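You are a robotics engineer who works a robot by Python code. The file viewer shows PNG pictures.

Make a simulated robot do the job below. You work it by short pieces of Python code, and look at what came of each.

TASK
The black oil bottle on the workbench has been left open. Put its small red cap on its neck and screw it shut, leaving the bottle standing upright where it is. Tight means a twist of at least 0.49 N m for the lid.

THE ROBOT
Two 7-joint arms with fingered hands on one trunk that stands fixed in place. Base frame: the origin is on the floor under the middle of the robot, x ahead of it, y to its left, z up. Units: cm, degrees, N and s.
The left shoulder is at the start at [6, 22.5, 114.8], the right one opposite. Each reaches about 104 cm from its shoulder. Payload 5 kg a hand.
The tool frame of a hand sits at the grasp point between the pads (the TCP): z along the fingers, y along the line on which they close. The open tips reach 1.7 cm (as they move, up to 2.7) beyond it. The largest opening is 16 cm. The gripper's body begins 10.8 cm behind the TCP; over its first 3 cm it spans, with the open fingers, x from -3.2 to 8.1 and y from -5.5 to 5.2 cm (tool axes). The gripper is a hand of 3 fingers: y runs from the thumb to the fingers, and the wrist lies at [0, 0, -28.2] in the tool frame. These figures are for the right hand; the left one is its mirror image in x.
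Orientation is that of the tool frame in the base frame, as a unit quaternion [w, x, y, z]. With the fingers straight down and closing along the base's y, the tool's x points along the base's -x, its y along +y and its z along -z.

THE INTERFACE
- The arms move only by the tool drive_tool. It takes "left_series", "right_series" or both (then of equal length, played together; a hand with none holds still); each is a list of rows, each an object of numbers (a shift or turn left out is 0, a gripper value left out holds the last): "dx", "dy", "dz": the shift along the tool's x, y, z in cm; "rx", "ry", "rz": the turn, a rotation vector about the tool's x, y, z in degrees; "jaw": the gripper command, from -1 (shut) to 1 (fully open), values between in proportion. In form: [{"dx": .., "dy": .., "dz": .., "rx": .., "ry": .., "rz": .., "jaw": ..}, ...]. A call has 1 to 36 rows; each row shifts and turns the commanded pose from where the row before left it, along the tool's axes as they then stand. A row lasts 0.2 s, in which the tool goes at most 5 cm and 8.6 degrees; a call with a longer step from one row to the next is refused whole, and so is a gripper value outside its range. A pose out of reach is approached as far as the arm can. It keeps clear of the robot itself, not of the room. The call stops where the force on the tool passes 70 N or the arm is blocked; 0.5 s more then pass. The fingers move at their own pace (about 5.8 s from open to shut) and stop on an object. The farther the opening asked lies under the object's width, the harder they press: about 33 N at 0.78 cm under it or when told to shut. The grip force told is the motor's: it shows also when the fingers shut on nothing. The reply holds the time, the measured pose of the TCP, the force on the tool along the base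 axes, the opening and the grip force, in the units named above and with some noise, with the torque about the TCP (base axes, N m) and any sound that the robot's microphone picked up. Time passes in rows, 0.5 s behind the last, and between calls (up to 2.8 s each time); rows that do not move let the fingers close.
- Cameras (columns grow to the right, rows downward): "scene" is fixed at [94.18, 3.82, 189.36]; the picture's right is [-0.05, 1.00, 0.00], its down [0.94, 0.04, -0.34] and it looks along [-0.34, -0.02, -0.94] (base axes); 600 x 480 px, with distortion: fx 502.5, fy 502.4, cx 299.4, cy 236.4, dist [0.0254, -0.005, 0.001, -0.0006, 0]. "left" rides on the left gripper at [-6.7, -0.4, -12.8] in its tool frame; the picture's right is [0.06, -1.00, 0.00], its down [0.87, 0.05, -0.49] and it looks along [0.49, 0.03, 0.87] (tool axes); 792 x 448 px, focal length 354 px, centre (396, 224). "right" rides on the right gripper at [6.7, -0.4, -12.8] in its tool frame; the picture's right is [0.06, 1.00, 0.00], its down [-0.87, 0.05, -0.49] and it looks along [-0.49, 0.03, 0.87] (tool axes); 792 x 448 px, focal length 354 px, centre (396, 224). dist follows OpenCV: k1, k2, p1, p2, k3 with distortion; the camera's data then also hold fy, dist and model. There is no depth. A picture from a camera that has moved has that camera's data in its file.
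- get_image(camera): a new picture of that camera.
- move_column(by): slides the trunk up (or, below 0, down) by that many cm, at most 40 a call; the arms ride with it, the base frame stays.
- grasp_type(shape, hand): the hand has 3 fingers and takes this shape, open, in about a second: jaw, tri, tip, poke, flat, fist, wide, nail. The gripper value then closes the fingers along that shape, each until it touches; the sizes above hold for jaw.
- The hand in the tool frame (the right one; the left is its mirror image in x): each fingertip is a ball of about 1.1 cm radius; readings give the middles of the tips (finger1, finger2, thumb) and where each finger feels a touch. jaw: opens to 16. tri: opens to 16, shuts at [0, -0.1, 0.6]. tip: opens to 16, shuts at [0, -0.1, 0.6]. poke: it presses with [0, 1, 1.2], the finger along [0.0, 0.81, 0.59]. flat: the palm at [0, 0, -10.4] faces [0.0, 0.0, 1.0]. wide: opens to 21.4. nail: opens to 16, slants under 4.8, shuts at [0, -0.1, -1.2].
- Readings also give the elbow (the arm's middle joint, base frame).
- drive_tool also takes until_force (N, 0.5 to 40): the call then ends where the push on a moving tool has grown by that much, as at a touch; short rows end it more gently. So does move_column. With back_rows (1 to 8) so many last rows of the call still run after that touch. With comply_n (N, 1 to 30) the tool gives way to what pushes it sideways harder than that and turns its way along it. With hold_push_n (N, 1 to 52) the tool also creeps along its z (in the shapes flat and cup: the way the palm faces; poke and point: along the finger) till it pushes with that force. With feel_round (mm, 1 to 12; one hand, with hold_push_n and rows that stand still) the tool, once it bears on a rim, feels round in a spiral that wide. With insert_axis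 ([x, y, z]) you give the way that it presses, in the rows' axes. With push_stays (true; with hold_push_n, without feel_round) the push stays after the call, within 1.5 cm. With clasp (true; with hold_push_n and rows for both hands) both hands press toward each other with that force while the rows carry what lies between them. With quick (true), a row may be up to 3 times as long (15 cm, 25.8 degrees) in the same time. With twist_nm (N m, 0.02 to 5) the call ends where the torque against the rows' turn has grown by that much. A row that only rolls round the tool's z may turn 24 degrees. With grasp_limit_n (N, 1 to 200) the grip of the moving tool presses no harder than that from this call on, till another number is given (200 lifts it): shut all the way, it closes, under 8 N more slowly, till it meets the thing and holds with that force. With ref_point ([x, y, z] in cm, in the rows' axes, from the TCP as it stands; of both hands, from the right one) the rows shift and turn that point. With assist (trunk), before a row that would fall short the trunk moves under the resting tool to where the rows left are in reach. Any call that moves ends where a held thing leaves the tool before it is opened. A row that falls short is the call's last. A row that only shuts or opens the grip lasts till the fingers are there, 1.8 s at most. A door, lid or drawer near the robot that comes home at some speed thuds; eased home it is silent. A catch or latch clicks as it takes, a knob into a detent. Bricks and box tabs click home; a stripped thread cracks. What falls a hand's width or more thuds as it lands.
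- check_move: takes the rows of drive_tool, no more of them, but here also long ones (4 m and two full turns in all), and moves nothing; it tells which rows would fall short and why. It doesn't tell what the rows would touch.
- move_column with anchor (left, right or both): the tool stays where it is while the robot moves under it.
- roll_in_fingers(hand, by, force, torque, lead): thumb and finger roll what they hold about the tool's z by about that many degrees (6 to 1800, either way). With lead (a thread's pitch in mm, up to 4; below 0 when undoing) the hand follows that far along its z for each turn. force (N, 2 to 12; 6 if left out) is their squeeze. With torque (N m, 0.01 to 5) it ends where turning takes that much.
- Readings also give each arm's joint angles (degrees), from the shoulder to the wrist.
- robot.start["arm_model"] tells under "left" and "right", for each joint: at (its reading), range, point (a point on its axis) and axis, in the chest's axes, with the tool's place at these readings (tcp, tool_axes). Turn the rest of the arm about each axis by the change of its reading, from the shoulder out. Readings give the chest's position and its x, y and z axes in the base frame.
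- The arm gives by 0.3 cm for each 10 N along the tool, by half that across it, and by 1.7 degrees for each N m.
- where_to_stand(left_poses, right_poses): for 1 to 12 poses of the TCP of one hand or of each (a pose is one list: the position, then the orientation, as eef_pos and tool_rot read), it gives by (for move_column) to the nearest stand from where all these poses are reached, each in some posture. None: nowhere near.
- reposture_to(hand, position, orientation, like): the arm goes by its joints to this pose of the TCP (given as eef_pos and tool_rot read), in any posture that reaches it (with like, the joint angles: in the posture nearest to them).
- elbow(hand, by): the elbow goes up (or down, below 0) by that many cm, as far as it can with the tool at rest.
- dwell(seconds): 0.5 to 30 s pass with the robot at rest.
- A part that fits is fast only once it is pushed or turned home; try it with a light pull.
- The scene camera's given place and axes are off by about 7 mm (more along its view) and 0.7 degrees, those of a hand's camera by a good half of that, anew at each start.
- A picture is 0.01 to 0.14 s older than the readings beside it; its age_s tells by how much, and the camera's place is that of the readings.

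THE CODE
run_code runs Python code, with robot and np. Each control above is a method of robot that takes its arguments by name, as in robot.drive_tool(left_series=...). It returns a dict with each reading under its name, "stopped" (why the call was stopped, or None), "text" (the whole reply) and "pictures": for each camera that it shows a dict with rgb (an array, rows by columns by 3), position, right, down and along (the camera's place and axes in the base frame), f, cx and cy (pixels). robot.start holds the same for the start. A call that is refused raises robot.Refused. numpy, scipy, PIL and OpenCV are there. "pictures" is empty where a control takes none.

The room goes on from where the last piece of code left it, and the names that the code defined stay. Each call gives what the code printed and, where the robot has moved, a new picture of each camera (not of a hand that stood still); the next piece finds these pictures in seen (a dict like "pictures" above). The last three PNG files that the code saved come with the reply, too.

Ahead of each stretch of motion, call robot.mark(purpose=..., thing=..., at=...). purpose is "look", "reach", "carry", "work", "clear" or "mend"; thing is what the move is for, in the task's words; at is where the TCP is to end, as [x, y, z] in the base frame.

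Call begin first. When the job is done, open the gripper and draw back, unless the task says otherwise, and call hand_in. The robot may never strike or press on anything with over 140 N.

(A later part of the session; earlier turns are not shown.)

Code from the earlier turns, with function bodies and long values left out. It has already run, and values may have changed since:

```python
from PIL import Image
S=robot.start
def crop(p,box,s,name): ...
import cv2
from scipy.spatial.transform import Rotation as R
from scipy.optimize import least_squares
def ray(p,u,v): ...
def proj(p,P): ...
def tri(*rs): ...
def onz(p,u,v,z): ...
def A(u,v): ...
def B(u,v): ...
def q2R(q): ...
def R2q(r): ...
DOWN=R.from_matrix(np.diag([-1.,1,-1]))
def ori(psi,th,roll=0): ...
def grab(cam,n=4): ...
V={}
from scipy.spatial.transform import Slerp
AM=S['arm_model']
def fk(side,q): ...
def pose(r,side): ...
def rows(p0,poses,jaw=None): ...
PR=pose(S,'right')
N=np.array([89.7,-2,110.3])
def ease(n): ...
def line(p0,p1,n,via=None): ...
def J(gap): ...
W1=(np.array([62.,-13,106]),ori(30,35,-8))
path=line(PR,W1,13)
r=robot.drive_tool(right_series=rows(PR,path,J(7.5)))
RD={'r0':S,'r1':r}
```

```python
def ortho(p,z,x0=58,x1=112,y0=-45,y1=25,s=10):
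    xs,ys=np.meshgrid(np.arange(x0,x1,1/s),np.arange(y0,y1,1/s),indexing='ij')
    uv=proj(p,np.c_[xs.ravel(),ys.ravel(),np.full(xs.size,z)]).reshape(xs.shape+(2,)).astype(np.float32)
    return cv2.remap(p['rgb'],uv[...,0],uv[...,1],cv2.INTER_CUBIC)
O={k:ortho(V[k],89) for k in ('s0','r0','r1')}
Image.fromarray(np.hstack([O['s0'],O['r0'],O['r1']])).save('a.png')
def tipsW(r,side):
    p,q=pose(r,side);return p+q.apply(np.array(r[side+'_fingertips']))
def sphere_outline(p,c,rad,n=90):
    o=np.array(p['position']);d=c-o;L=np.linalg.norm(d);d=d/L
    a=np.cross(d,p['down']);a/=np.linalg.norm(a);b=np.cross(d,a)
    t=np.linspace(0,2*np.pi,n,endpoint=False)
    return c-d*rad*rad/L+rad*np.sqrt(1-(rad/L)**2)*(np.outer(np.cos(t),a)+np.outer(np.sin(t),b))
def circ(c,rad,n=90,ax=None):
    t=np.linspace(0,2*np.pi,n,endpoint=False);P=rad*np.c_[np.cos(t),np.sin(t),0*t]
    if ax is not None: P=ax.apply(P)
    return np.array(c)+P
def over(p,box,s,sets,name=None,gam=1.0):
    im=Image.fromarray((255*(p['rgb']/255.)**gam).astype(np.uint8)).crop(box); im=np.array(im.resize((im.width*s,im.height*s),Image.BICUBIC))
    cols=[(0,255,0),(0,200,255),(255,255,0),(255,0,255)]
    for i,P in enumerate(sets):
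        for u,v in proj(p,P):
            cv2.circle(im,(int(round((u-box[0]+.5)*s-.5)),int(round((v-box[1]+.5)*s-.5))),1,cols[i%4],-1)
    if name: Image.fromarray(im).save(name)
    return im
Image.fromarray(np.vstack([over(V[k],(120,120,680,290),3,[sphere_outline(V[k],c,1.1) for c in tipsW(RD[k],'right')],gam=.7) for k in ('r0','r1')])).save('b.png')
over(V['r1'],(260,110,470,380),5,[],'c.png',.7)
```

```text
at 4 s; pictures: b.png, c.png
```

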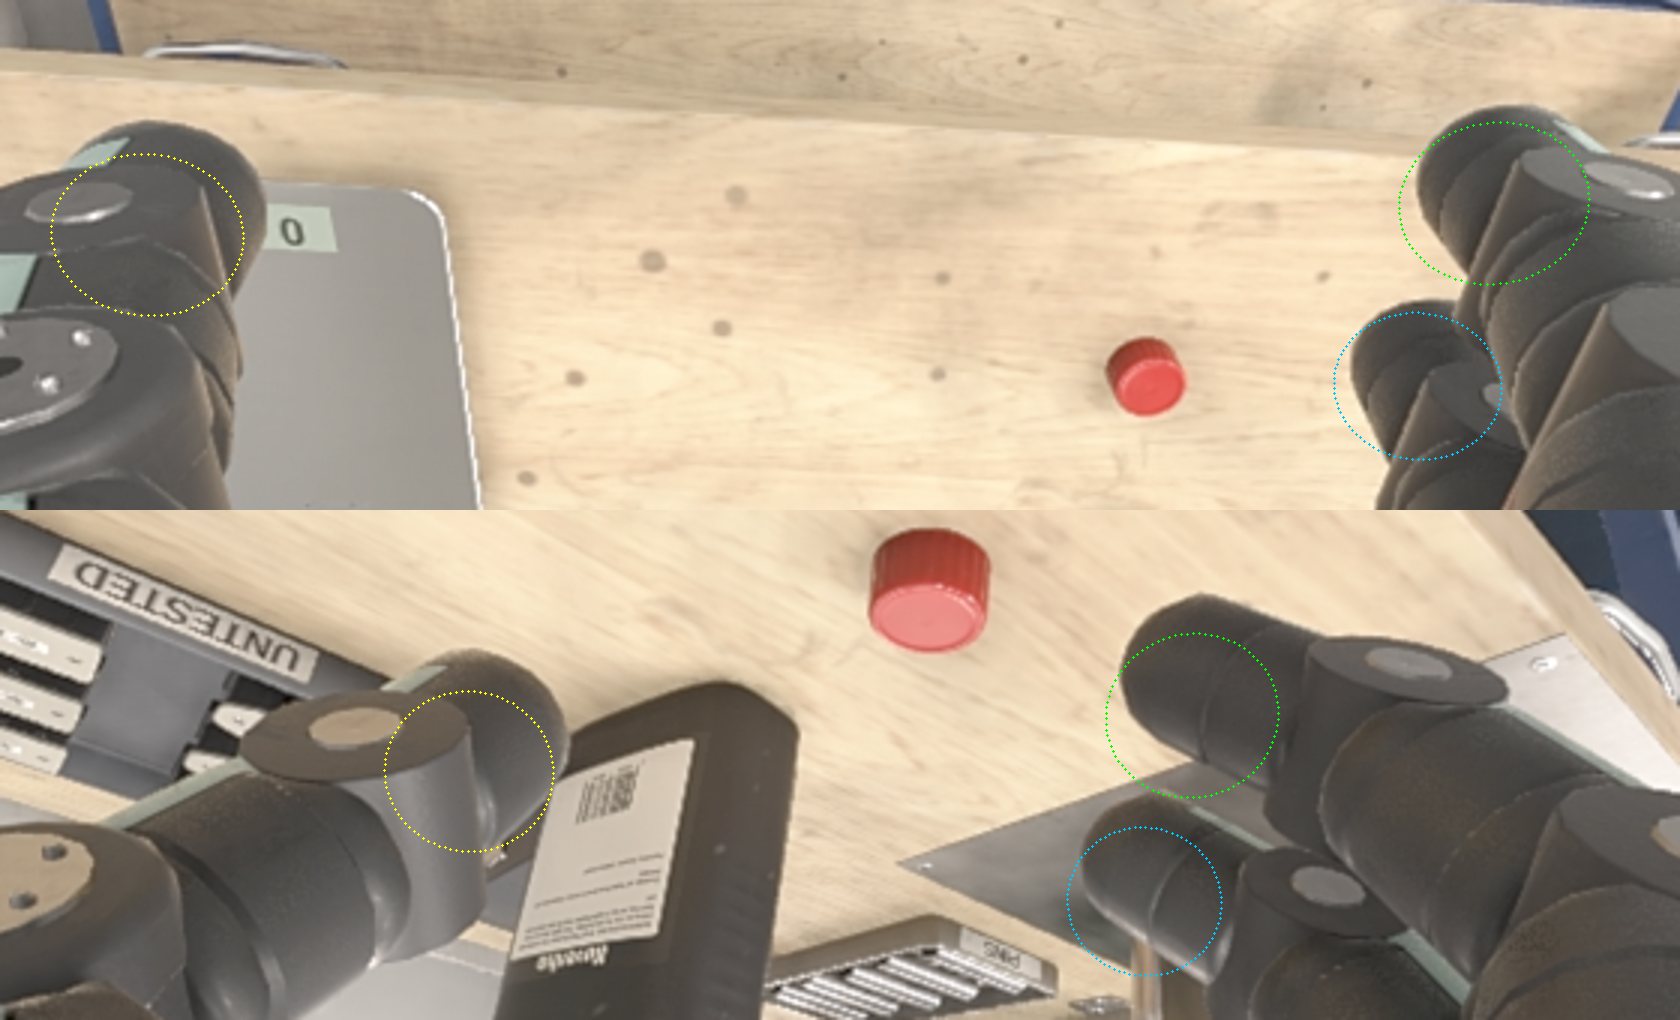

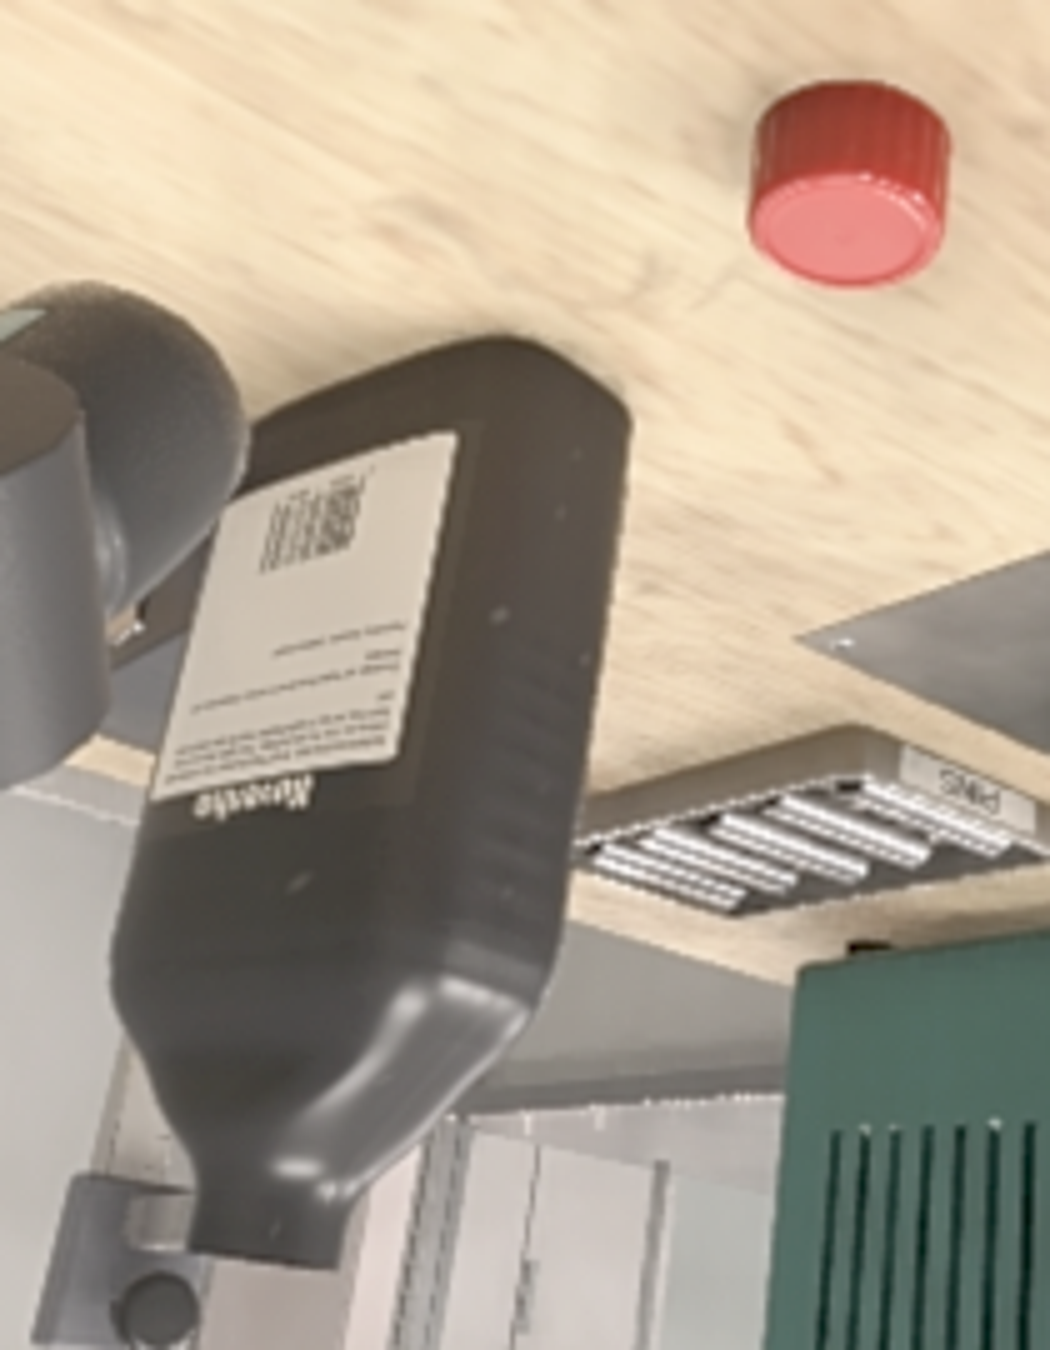

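View /workdir/runs/start0/a.png

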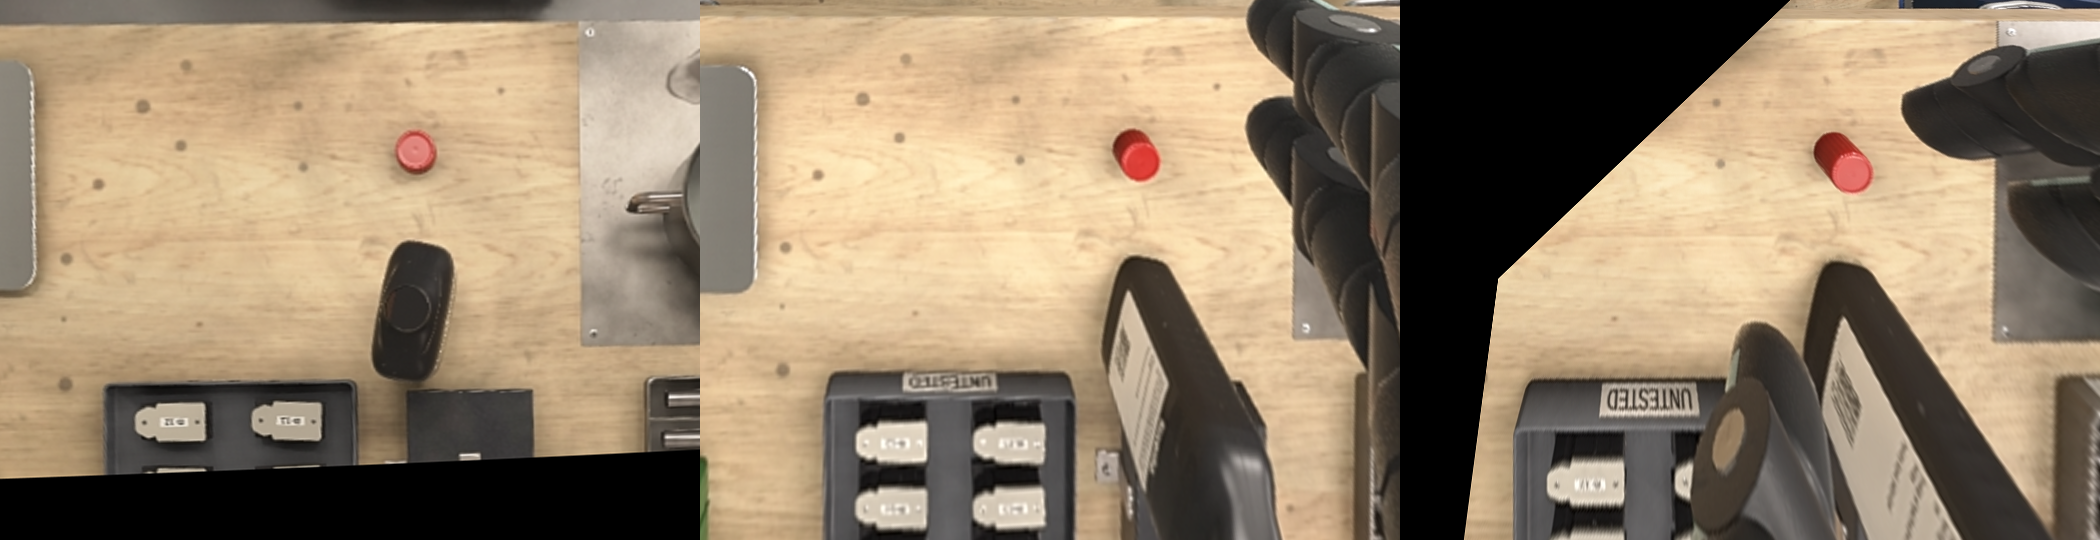

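```python
def hp(im):
    g=cv2.cvtColor(im,cv2.COLOR_RGB2GRAY).astype(np.float32);return cv2.GaussianBlur(g,(0,0),1.2)-cv2.GaussianBlur(g,(0,0),8)
def wood(im):
    f=im.astype(int);m=(f[...,0]>120)&(f[...,0]-f[...,2]>25)&(f[...,0]-f[...,1]<60)
    return cv2.erode(m.astype(np.uint8),np.ones((17,17)))
def match(pa,pb,z,sr=26,h=24,th=.6):
    a,b=ortho(pa,z),ortho(pb,z);ha,hb,ma,mb=hp(a),hp(b),wood(a),wood(b);out=[]
    for i in range(max(h+sr,55),a.shape[0]-h-sr,24):
        for j in range(h+sr,a.shape[1]-h-sr,24):
            if not ma[i-h:i+h+1,j-h:j+h+1].all():continue
            c=cv2.matchTemplate(hb[i-h-sr:i+h+sr+1,j-h-sr:j+h+sr+1],ha[i-h:i+h+1,j-h:j+h+1],cv2.TM_CCOEFF_NORMED)
            k,l=np.unravel_index(c.argmax(),c.shape)
            if c.max()<th or min(k,l)==0 or max(k,l)==2*sr:continue
            i2,j2=i+k-sr,j+l-sr
            if not mb[i2-h:i2+h+1,j2-h:j2+h+1].all():continue
            dk=.5*(c[k-1,l]-c[k+1,l])/(c[k-1,l]-2*c[k,l]+c[k+1,l]);dl=.5*(c[k,l-1]-c[k,l+1])/(c[k,l-1]-2*c[k,l]+c[k,l+1])
            out.append(np.r_[proj(pa,[58+i/10,-45+j/10,z])[0],proj(pb,[58+(i2+dk)/10,-45+(j2+dl)/10,z])[0]])
    return np.array(out)
def adj(p,x):
    M=np.c_[p['right'],p['down'],p['along']];q=dict(p)
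    q['position']=p['position']+M@x[:3];M2=M@R.from_rotvec(np.radians(x[3:6])).as_matrix()
    q['right'],q['down'],q['along']=M2.T;return q
def onzs(p,uv,z):
    if 'dist' in p:
        K=np.array([[p['f'],0,p['cx']],[0,p['fy'],p['cy']],[0,0,1]]);xy=cv2.undistortPoints(np.ascontiguousarray(uv).reshape(-1,1,2),K,np.array(p['dist']))[:,0]
    else: xy=(uv-[p['cx'],p['cy']])/p['f']
    d=np.c_[xy,np.ones(len(xy))]@np.array([p['right'],p['down'],p['along']]);return p['position']+d*((z-p['position'][2])/d[:,2])[:,None]
MT={(a,b):match(V[a],V[b],89) for a,b in [('s0','r0'),('s0','r1'),('r0','r1')]}
print({k:len(v) for k,v in MT.items()})
PTS=[{'s0':A(289,658),'r0':B(437,1028),'r1':(260+262/5-.4,110+1259/5-.4)},
     {'r0':B(264,432),'r1':(260+457/5-.4,110+433/5-.4)},{'r0':B(322,616),'r1':(260+397/5-.4,110+759/5-.4)},{'r0':B(216,790),'r1':(260+152/5-.4,110+801/5-.4)}]
def BA(keys,extra=None):
    hk=[k for k in keys if k[0]!='s']
    def cams(x):
        c={}
        for k in keys:
            if k[0]=='s': c[k]=adj(V[k],x[:6])
            else: i=hk.index(k);c[k]=adj(V[k],(x[6:12] if k[0]=='r' else x[12:18])+x[19+6*i:25+6*i])
        return c
    def f(x):
        c=cams(x);res=[]
        for (a,b),m in MT.items():
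            if len(m):
                e=(proj(c[a],onzs(c[b],m[:,2:],x[18]))-m[:,:2]).ravel()/.5;res.append(np.sign(e)*np.sqrt(np.log1p(e*e)))
        for pt in PTS:
            P=tri(*[ray(c[k],*uv) for k,uv in pt.items()])[0]
            for k,uv in pt.items():res.append((proj(c[k],P)[0]-uv)/.5)
        if extra: res.append(extra(c,x))
        res+= [x[:6]/[.5,.5,.8,.5,.5,.5],x[6:18]/([.3,.3,.4,.3,.3,.3]*2),x[19:]/([.05]*3+[.08]*3)[0:6].__mul__(len(hk))]
        return np.concatenate(res)
    x0=np.zeros(19+6*len(hk));x0[18]=89
    s=least_squares(f,x0,diff_step=None);sd=np.sqrt(np.diag(np.linalg.inv(s.jac.T@s.jac)))
    print('cost',s.cost,len(s.fun));print('scene',s.x[:6].round(2),sd[:6].round(2));print('right',s.x[6:12].round(2),sd[6:12].round(2));print('left',s.x[12:18].round(2));print('z',s.x[18].round(2),sd[18].round(2));print(s.x[19:].reshape(-1,6).round(2))
    return s.x,cams(s.x)
X,C=BA(['s0','r0','r1','s1'])
for pt in PTS: print(tri(*[ray(C[k],*uv) for k,uv in pt.items()]))
Image.fromarray(np.vstack([over(C[k],(120,120,680,290),3,[sphere_outline(C[k],c,1.1) for c in tipsW(RD[k],'right')],gam=.7) for k in ('r0','r1')])).save('b.png')
over(C['s1'],(130,80,490,270),5,[sphere_outline(C['s1'],c,1.1) for c in np.r_[tipsW(RD['r1'],'right'),tipsW(RD['r1'],'left')]],'c.png',.8)
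```

```text
{('s0', 'r0'): 196, ('s0', 'r1'): 81, ('r0', 'r1'): 76}
cost 25.838985338106653 754
scene [-0.04 -0.58  0.65 -0.24  0.94  0.39] [0.27 0.24 0.36 0.12 0.12 0.16]
right [-0.14 -0.18 -0.03 -0.55  0.1  -0.04] [0.21 0.18 0.2  0.07 0.12 0.12]
left [ 0.  0.  0. -0.  0.  0.]
z 89.31 0.3
[[ 0.    0.   -0.01 -0.02  0.   -0.01]
 [-0.01 -0.01  0.01 -0.01  0.    0.01]]
(array([ 89.41905509,  -1.53338646, 110.56124508]), [0.04, 0.04, 0.02])
(array([84.54422813, -3.29521928, 92.40676244]), [0.02, 0.02])
(array([ 84.57083523,  -3.21326345, 100.51756859]), [0.03, 0.03])
(array([ 93.02983655,  -5.10250116, 100.54177981]), [0.0, 0.0])
at 4 s; pictures: b.png, c.png
```

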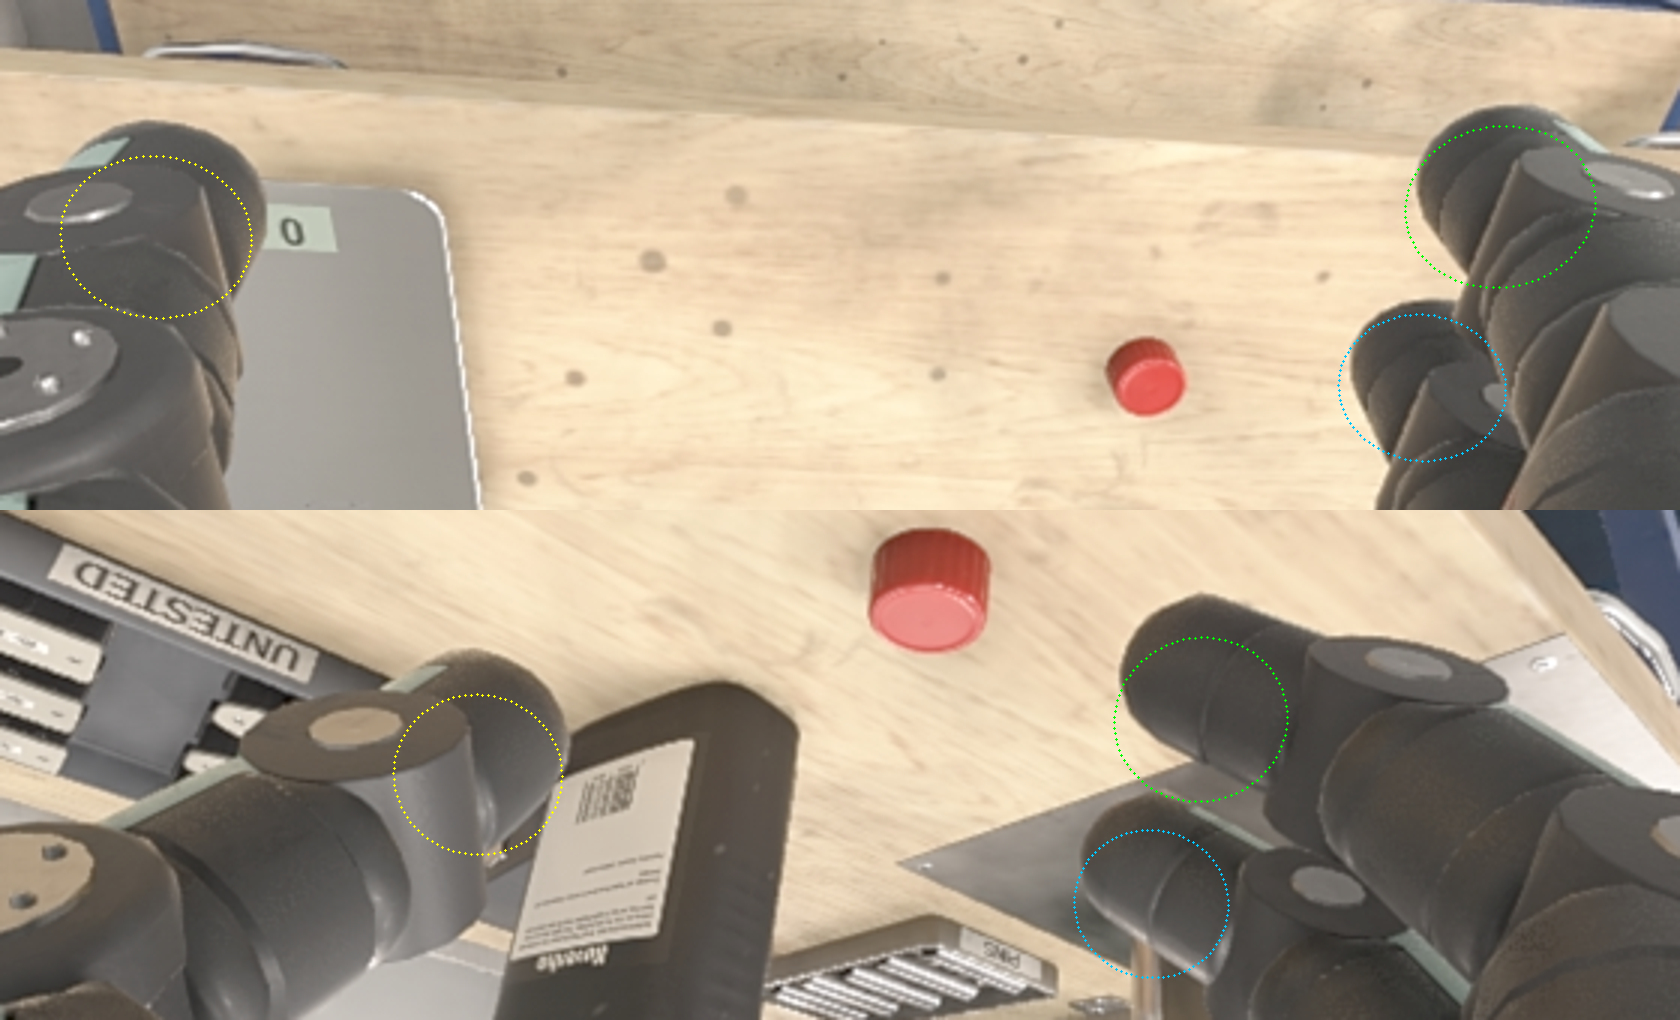

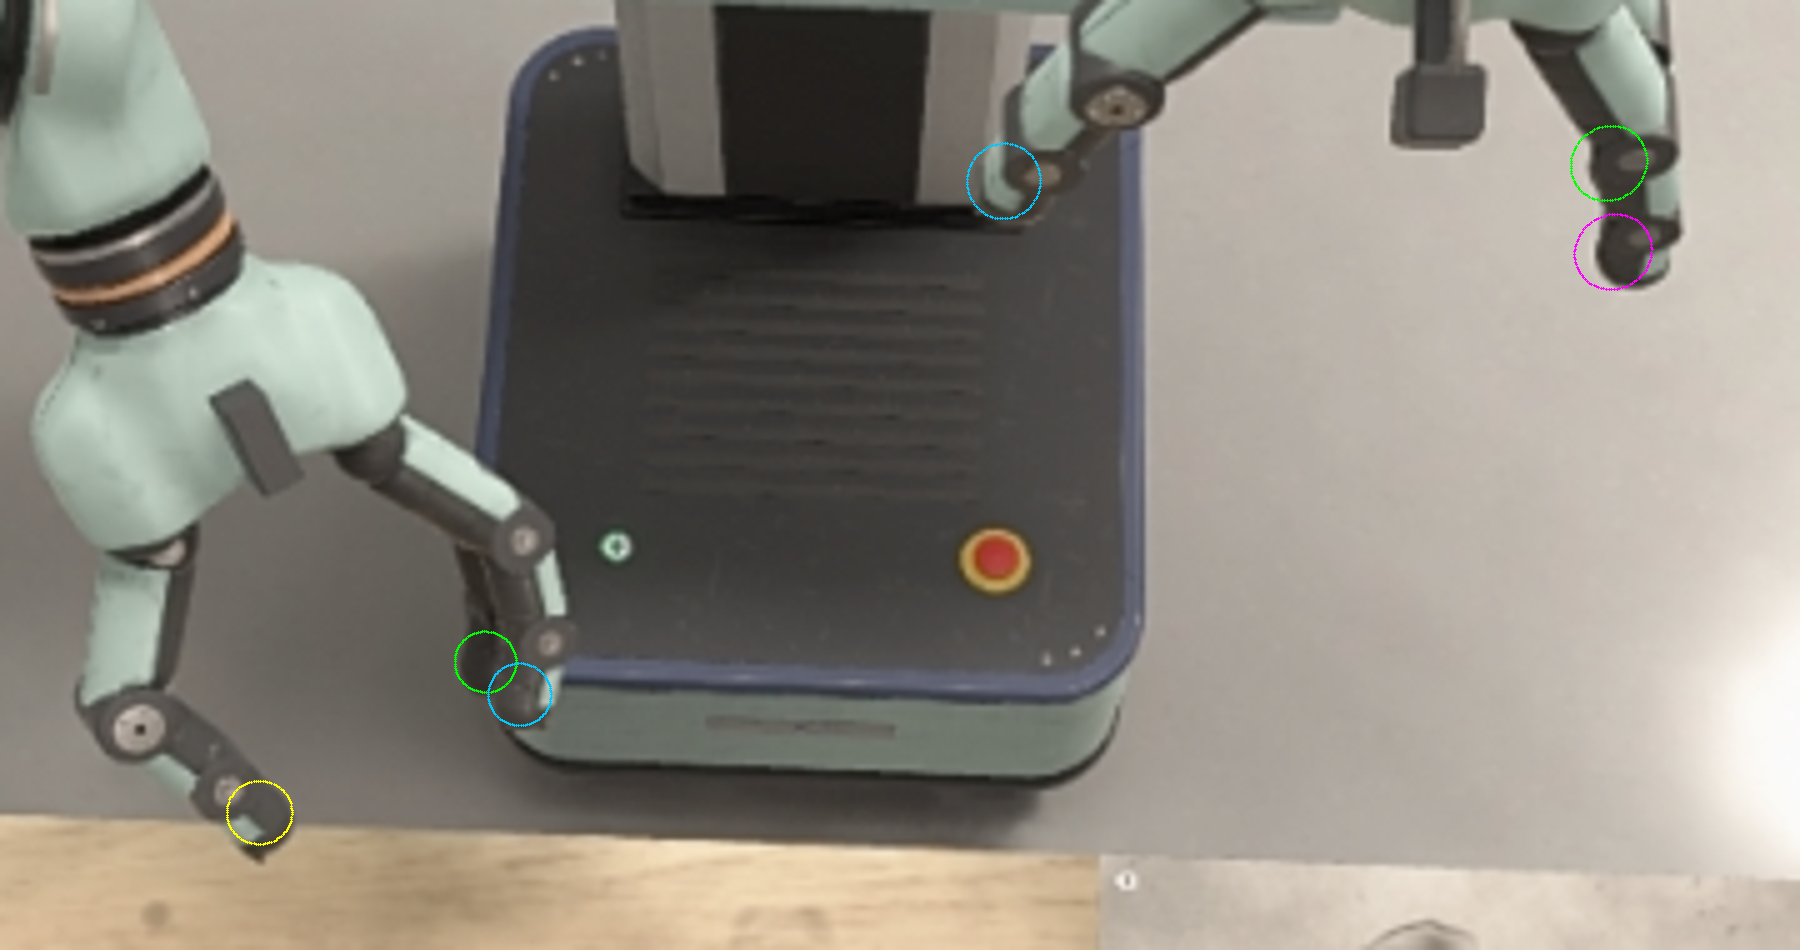

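```python
from scipy.ndimage import map_coordinates
def edges(img,c,angs,r0,r1,sign=1):
    g=cv2.GaussianBlur(img.astype(np.float32),(0,0),.6);out=[]
    rr=np.arange(r0,r1,.1)
    for a in np.radians(angs):
        v=map_coordinates(g,[c[1]-rr*np.sin(a),c[0]+rr*np.cos(a)],order=3);d=np.gradient(v)*sign;k=d.argmax()
        out.append((c[0]+rr[k]*np.cos(a),c[1]-rr[k]*np.sin(a)))
    return np.array(out)
def gray(p):return p['rgb'].mean(2)
TE={('r0',0):edges(gray(V['r0']),(622,182),range(95,195,10),20,35),('r0',1):edges(gray(V['r0']),(596,243),range(95,195,10),18,32),('r0',2):edges(gray(V['r0']),(176,188),range(5,95,10),20,38),
    ('r1',0):edges(gray(V['r1']),(520,176),range(125,225,10),18,34),('r1',1):edges(gray(V['r1']),(505,238),range(125,215,10),16,31),('r1',2):edges(gray(V['r1']),(281,194),range(10,90,10),20,36)}
def tipres(c,rad=None):
    out=[]
    for (k,i),E in TE.items():
        T=tipsW(RD[k],'right')[i]
        out.append(np.array([np.linalg.norm(np.cross(T-o,d)) for o,d in (ray(c[k],*e) for e in E)]))
    return out
def extra(c,x):
    o=tipres(c);ks=list(TE);res=[]
    for grp in ([0,1],[2]):
        a=np.concatenate([v for k,v in zip(ks,o) if k[1] in grp]);res+= [(a-a.mean())/.12,[(a.mean()-1.1)/.08]]
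    return np.concatenate(res)
X,C=BA(['s0','r0','r1','s1'],extra)
for k,v in zip(TE,tipres(C)):print(k,v.round(2))
for pt in PTS: print(tri(*[ray(C[k],*uv) for k,uv in pt.items()]))
Image.fromarray(np.vstack([over(C[k],(120,120,680,290),3,[sphere_outline(C[k],c,1.1) for c in tipsW(RD[k],'right')],gam=.7) for k in ('r0','r1')])).save('b.png')
def red(p):f=p['rgb'].astype(float);return f[...,0]-f[...,1]*1.15
CE={'s0':edges(red(V['s0']),(268.3,308.4),range(0,360,10),6,15,-1),'r0':edges(red(V['r0']),(501.5,245),range(0,360,10),8,18,-1),'r1':edges(red(V['r1']),(429.5,146.5),range(0,360,10),14,27,-1)}
def cylres(p,E,c,rad,h,ax=None,ch=.12):
    up=np.array([0,0,1.]) if ax is None else ax.apply([0,0,1.])
    P=np.r_[circ(c,rad,120,ax),circ(c+up*(h-ch),rad,120,ax),circ(c+up*h,rad-ch,120,ax)]
    from scipy.spatial import ConvexHull
    H=ConvexHull(proj(p,P));return (E@H.equations[:,:2].T+H.equations[:,2]).max(1)
s=least_squares(lambda x:np.concatenate([cylres(C[k],E,x[:3],x[3],x[4]) for k,E in CE.items()]),[73,-2,89,2,2.2]);print(s.x,np.std(s.fun))
```

```text
cost 41.65759381363137 812
scene [-0.07 -0.79  1.1  -0.16  0.81  0.03] [0.21 0.23 0.22 0.12 0.11 0.12]
right [-0.31  0.27 -0.14 -0.58  0.36 -0.3 ] [0.07 0.05 0.09 0.07 0.1  0.1 ]
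left [ 0. -0. -0.  0.  0.  0.]
z 90.17 0.1
[[-0.02 -0.06  0.01  0.02  0.   -0.1 ]
 [ 0.01  0.07 -0.01 -0.06  0.03  0.08]]
('r0', 0) [1.08 1.07 1.06 1.06 1.06 1.05 1.04 1.04 1.02 1.01]
('r0', 1) [0.99 0.98 0.97 0.96 0.97 0.98 0.98 0.98 0.98 1.  ]
('r0', 2) [1.13 1.12 1.13 1.13 1.12 1.12 1.12 1.11 1.12]
('r1', 0) [1.16 1.15 1.13 1.12 1.11 1.1  1.06 1.03 1.03 0.99]
('r1', 1) [1.36 1.09 1.08 1.07 1.06 1.05 1.02 1.03 0.97]
('r1', 2) [1.04 1.03 1.03 1.04 1.05 1.05 1.08 1.12]
(array([ 89.03758441,  -1.5481807 , 111.15830495]), [0.04, 0.04, 0.02])
(array([84.21332096, -3.3240533 , 93.21964649]), [0.02, 0.02])
(array([ 84.24186648,  -3.24256693, 101.23240728]), [0.03, 0.03])
(array([ 92.60230312,  -5.05831032, 101.26656939]), [0.0, 0.0])
[72.8467633  -1.98206298 90.18774145  1.88636523  2.14386845] 0.2911857267084514
at 4 s; pictures: b.png
```

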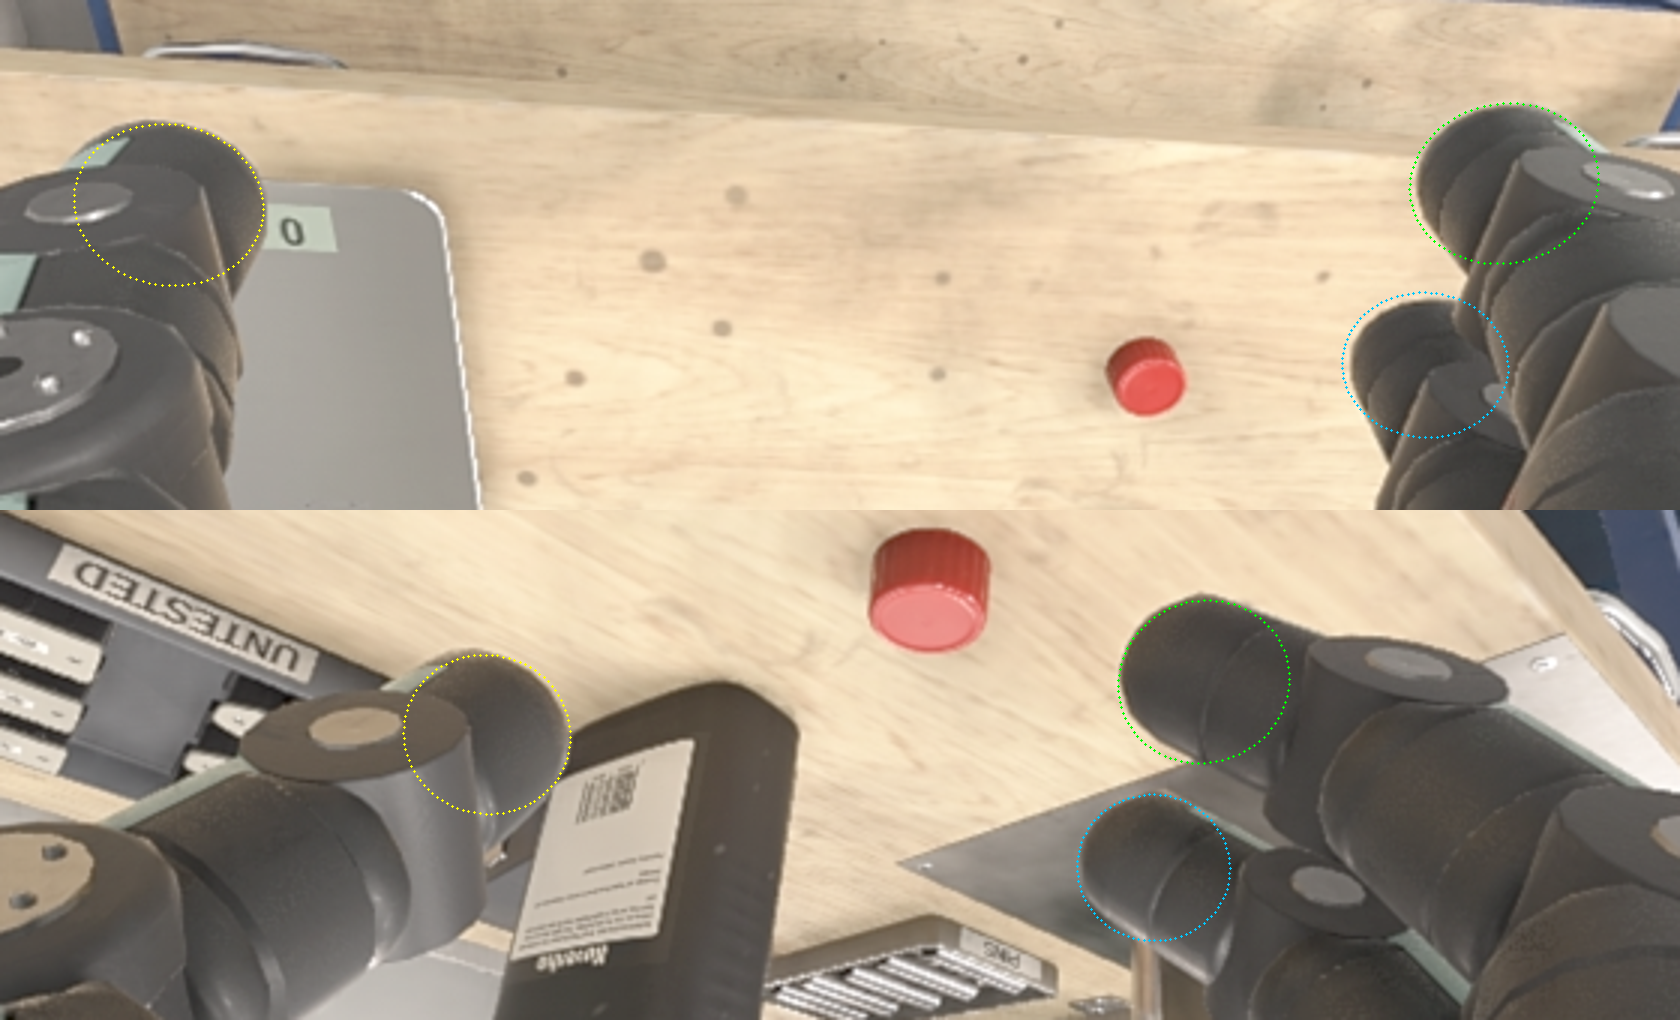

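```python
p=grab('scene',12);V['s1']=p;C['s1']=adj(p,X[:6])
a=over(C['s1'],(150,175,260,260),8,[sphere_outline(C['s1'],c,1.1,24) for c in tipsW(RD['r1'],'right')],None,.7)
b=over(C['s1'],(150,175,260,260),8,[],None,.7)
Image.fromarray(np.hstack([a,b])).save('n1.png')
over(C['r1'],(200,130,620,290),4,[],'n2.png',.55);
```

```text
at 4 s; pictures: n1.png, n2.png
```

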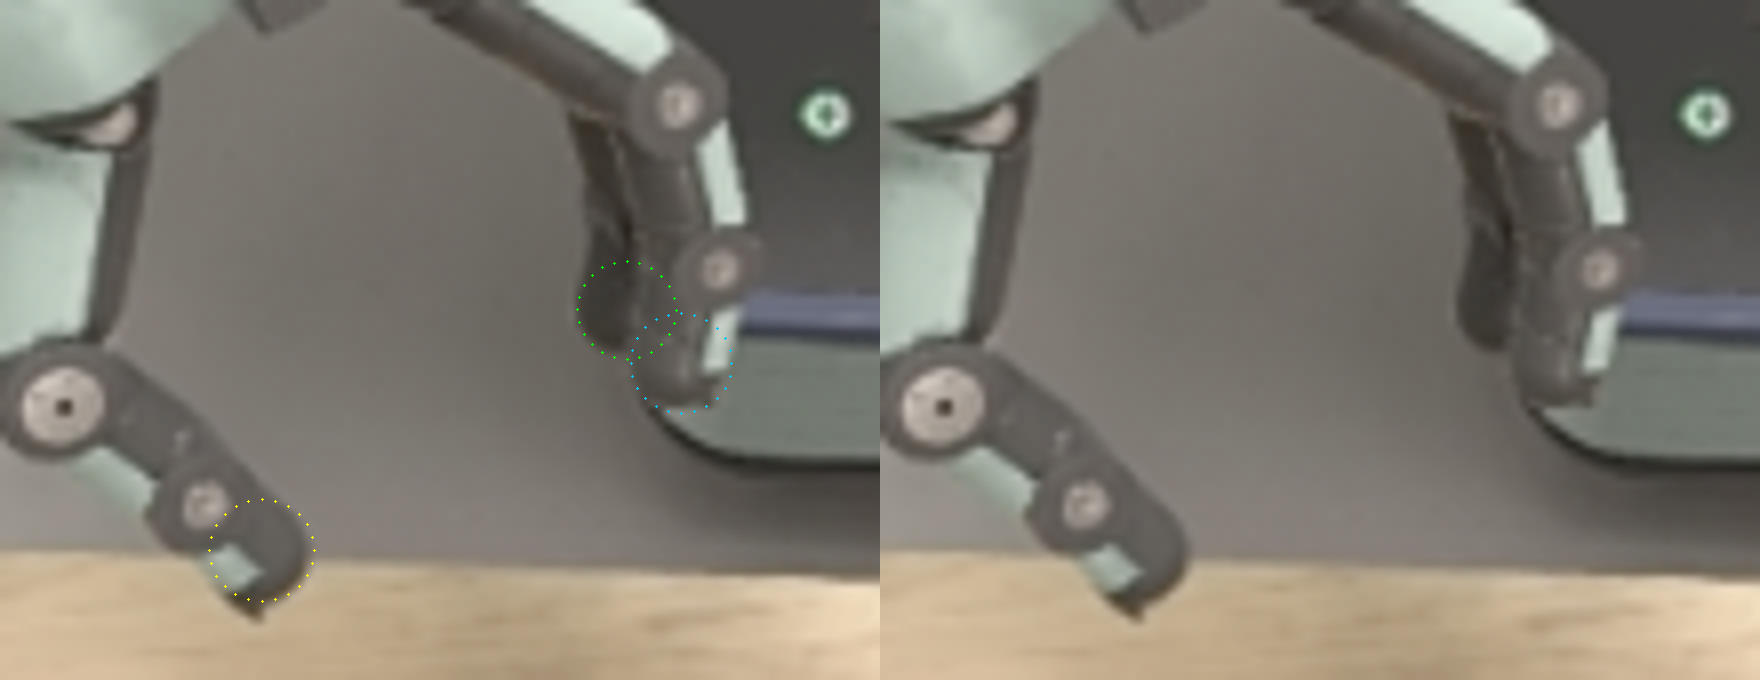

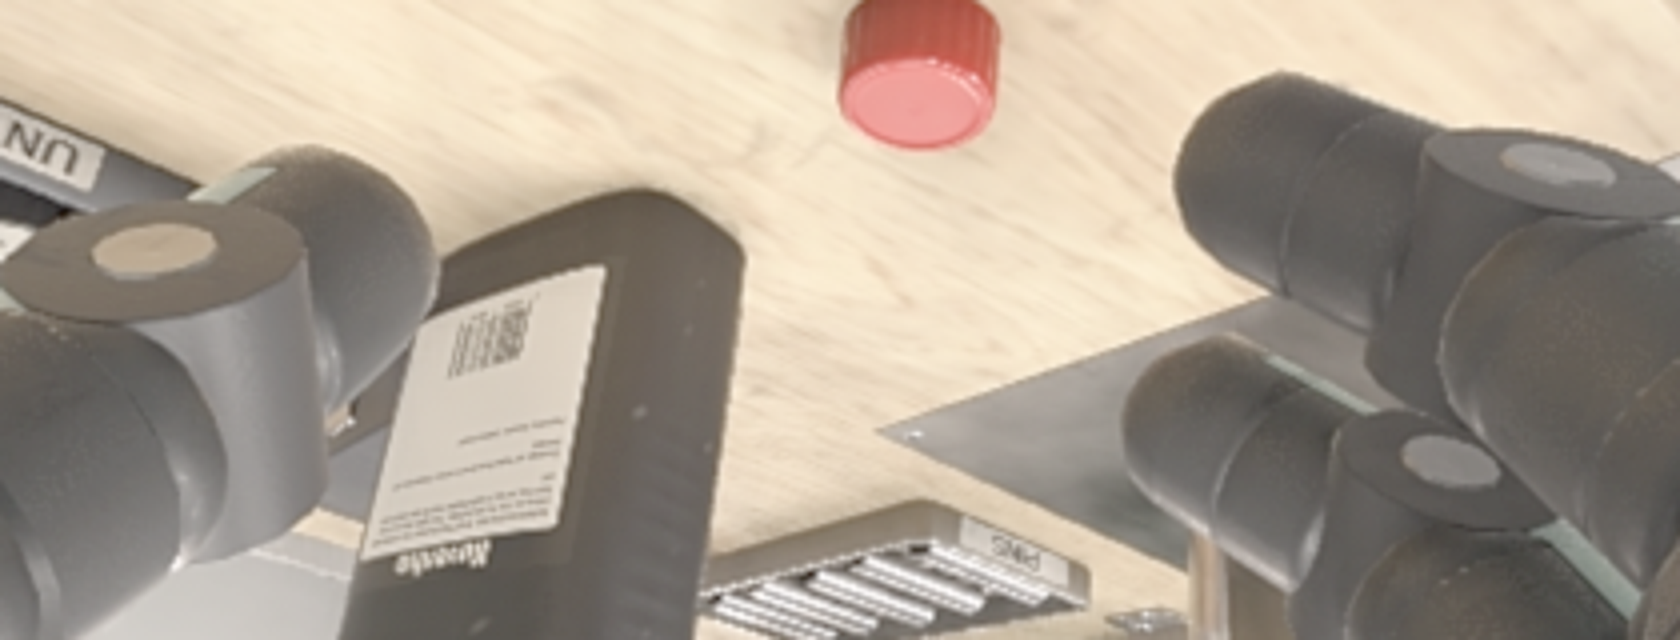

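```python
CAP=s.x[:3].copy();CRAD,CH=s.x[3],s.x[4]
G=np.array([.77,-.07,.53]);TH,RO=48,13.5
Rg=ori(30,TH,RO)
print(Rg.apply(np.array([[1.5,2.83,.58],[-1.5,2.83,.58],[.04,-2.97,.48]])-G).round(2))
Pg=CAP+[0,0,1.55]-Rg.apply(G)
W2=(Pg+np.array([-2.2,-1.3,3.2]),Rg)
cur=pose(r,'right')
path=line(cur,W2,12)
print(robot.check_move(right_series=rows(cur,path))['text'])
robot.mark(purpose='reach',thing='small red cap',at=Pg.round(2).tolist())
r=robot.drive_tool(right_series=rows(cur,path,J(5.2)))
def show(r,sides=('right',)):
    print('\n'.join(l for l in r['text'].split('\n') if not l.startswith('chest axes') and not any(l.startswith(s_) for s_ in ('left','right') if s_ not in sides)))
show(r);print(W2[0],R2q(W2[1]))
RD['r2']=r;V['r2']=grab('right');V['s2']=grab('scene')
```

```text
[[-1.48  2.6  -0.06]
 [ 0.56  2.97  2.11]
 [ 1.48 -2.6   0.06]]
every row is in reach
right fingertips at the last pose, as now bent (base frame): [[68.4, 0.9, 95.0], [70.4, 1.3, 97.2], [72.8, -8.0, 94.5]]
time_s: 6.8
right_eef_pos: [70.79, -3.43, 95.76]
right_tool_rot: [0.377, -0.133, 0.904, 0.151]
right_wrist_force: [-0.4, 0.6, -0.1]
right_moment: [0.0, -0.02, 0.03]
right_finger_gap: 5.15
right_grasp_force: 0.1
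right_shape: tip
right_fingertips: [[1.49, 3.59, 0.58], [-1.51, 3.65, 0.64], [0.02, -3.79, 0.46]]
right_joint angles: [-19.0, 41.9, -11.7, 114.9, -14.5, -21.0, -74.6]
right_elbow: [34.21, -23.56, 143.54]
right joints allow a turn about the tool's z of: [360.0, -230.0]
trunk travel left (down, up): [-53.6, 5.4]
chest position: [0.04, -0.16, 114.89]
[70.8048518  -3.31975563 95.86093552] [0.37778087959186146, -0.13108703302526864, 0.9040915290788103, 0.1507192881995214]
at 7 s; pictures: scene, right
```

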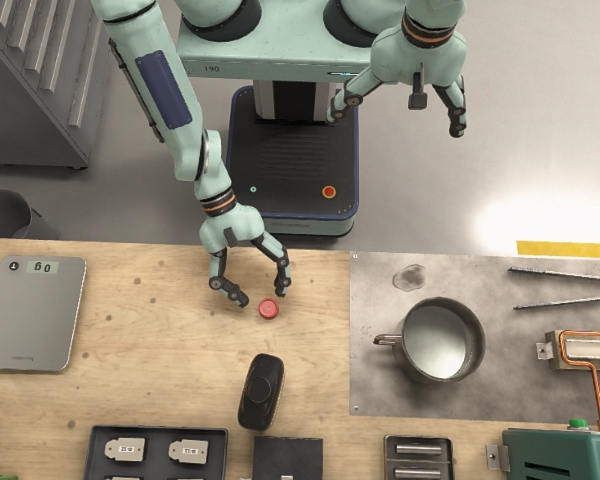

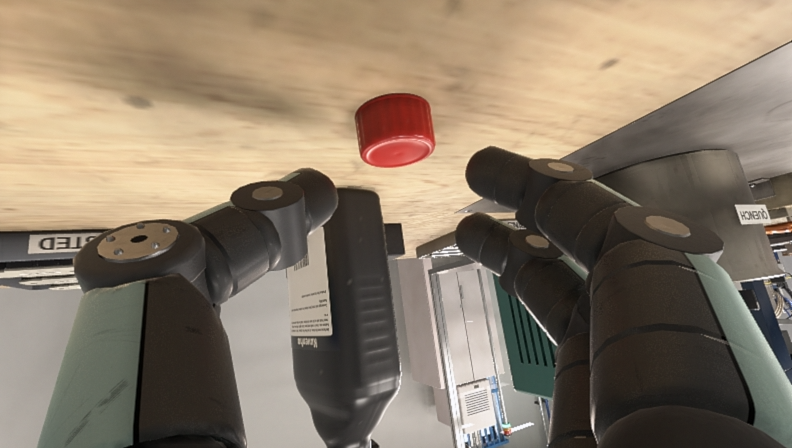

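```python
C['r2']=adj(V['r2'],X[6:12]);C['s2']=adj(V['s2'],X[:6])
for a in ('r0','r1'):
    MT[(a,'r2')]=match(C[a],C['r2'],90.1,sr=12,h=18,th=.6);print(len(MT[(a,'r2')]))
CE['r2']=edges(red(V['r2']),(395,130),range(0,360,8),28,52,-1)
g=gray(V['r2'])
TE[('r2',0)]=edges(g,(492,175),range(125,225,10),18,34);TE[('r2',1)]=edges(g,(479,237),range(135,195,10),16,29);TE[('r2',2)]=edges(g,(310,195),range(25,85,10),20,36)
TE[('r1',1)]=TE[('r1',1)][1:]
def capfit(c): return least_squares(lambda x:np.concatenate([cylres(c[k],E,x[:3],x[3],x[4]) for k,E in CE.items()]),np.r_[CAP,CRAD,CH])
X,C=BA(['s0','r0','r1','s1','r2','s2'],extra)
for k,v in zip(TE,tipres(C)):print(k,v.round(2))
print(tri(*[ray(C[k],*uv) for k,uv in PTS[0].items()]))
s=capfit(C);print(s.x,np.std(s.fun))
s2=least_squares(lambda x:cylres(C['r2'],CE['r2'],x[:3],s.x[3],x[3]),np.r_[CAP,CH]);print(s2.x,np.std(s2.fun))
c=s.x[:3]
over(C['r2'],(260,80,540,280),5,[circ(c,s.x[3]),circ(c+[0,0,s.x[4]],s.x[3])]+[sphere_outline(C['r2'],t,1.1) for t in tipsW(r,'right')],'n1.png',.7)
over(C['s2'],(200,250,310,330),8,[circ(c+[0,0,s.x[4]],s.x[3],30)]+[sphere_outline(C['s2'],t,1.1,24) for t in tipsW(r,'right')],'n2.png',.7);
```

```text
29
22
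cost 57.149014442193845 941
scene [-0.23 -0.83  1.34 -0.19  0.83  0.28] [0.19 0.23 0.16 0.12 0.11 0.09]
right [-0.25  0.22 -0.12 -0.55  0.17 -0.13] [0.06 0.05 0.07 0.06 0.08 0.07]
left [-0. -0.  0.  0. -0. -0.]
z 90.2 0.06
[[-0.02 -0.03  0.02  0.04  0.02 -0.04]
 [-0.02  0.08 -0.07 -0.05 -0.05  0.01]
 [ 0.03 -0.04  0.05 -0.03  0.04  0.02]]
('r0', 0) [1.07 1.06 1.06 1.05 1.05 1.05 1.04 1.04 1.03 1.02]
('r0', 1) [0.99 0.98 0.98 0.97 0.98 0.99 0.99 1.   0.99 1.02]
('r0', 2) [1.16 1.17 1.19 1.19 1.19 1.19 1.19 1.18 1.19]
('r1', 0) [1.2  1.2  1.18 1.16 1.14 1.13 1.08 1.04 1.03 0.98]
('r1', 1) [1.15 1.13 1.12 1.11 1.09 1.05 1.05 0.98]
('r1', 2) [1.02 1.02 1.04 1.06 1.08 1.1  1.13 1.18]
('r2', 0) [1.   0.99 0.97 0.96 0.96 0.97 0.97 0.96 0.98 0.98]
('r2', 1) [0.96 0.98 0.99 1.05 1.01 1.01]
('r2', 2) [1.1  1.1  1.1  1.09 1.09 1.12]
(array([ 88.97417708,  -1.7772219 , 111.14157045]), [0.03, 0.03, 0.02])
[72.81450077 -2.1516413  90.23855156  1.91101853  2.12154357] 0.32599424620791895
[72.6941152  -2.21176668 90.32269382  2.09344062] 0.26006496576494137
at 7 s; pictures: n1.png, n2.png
```

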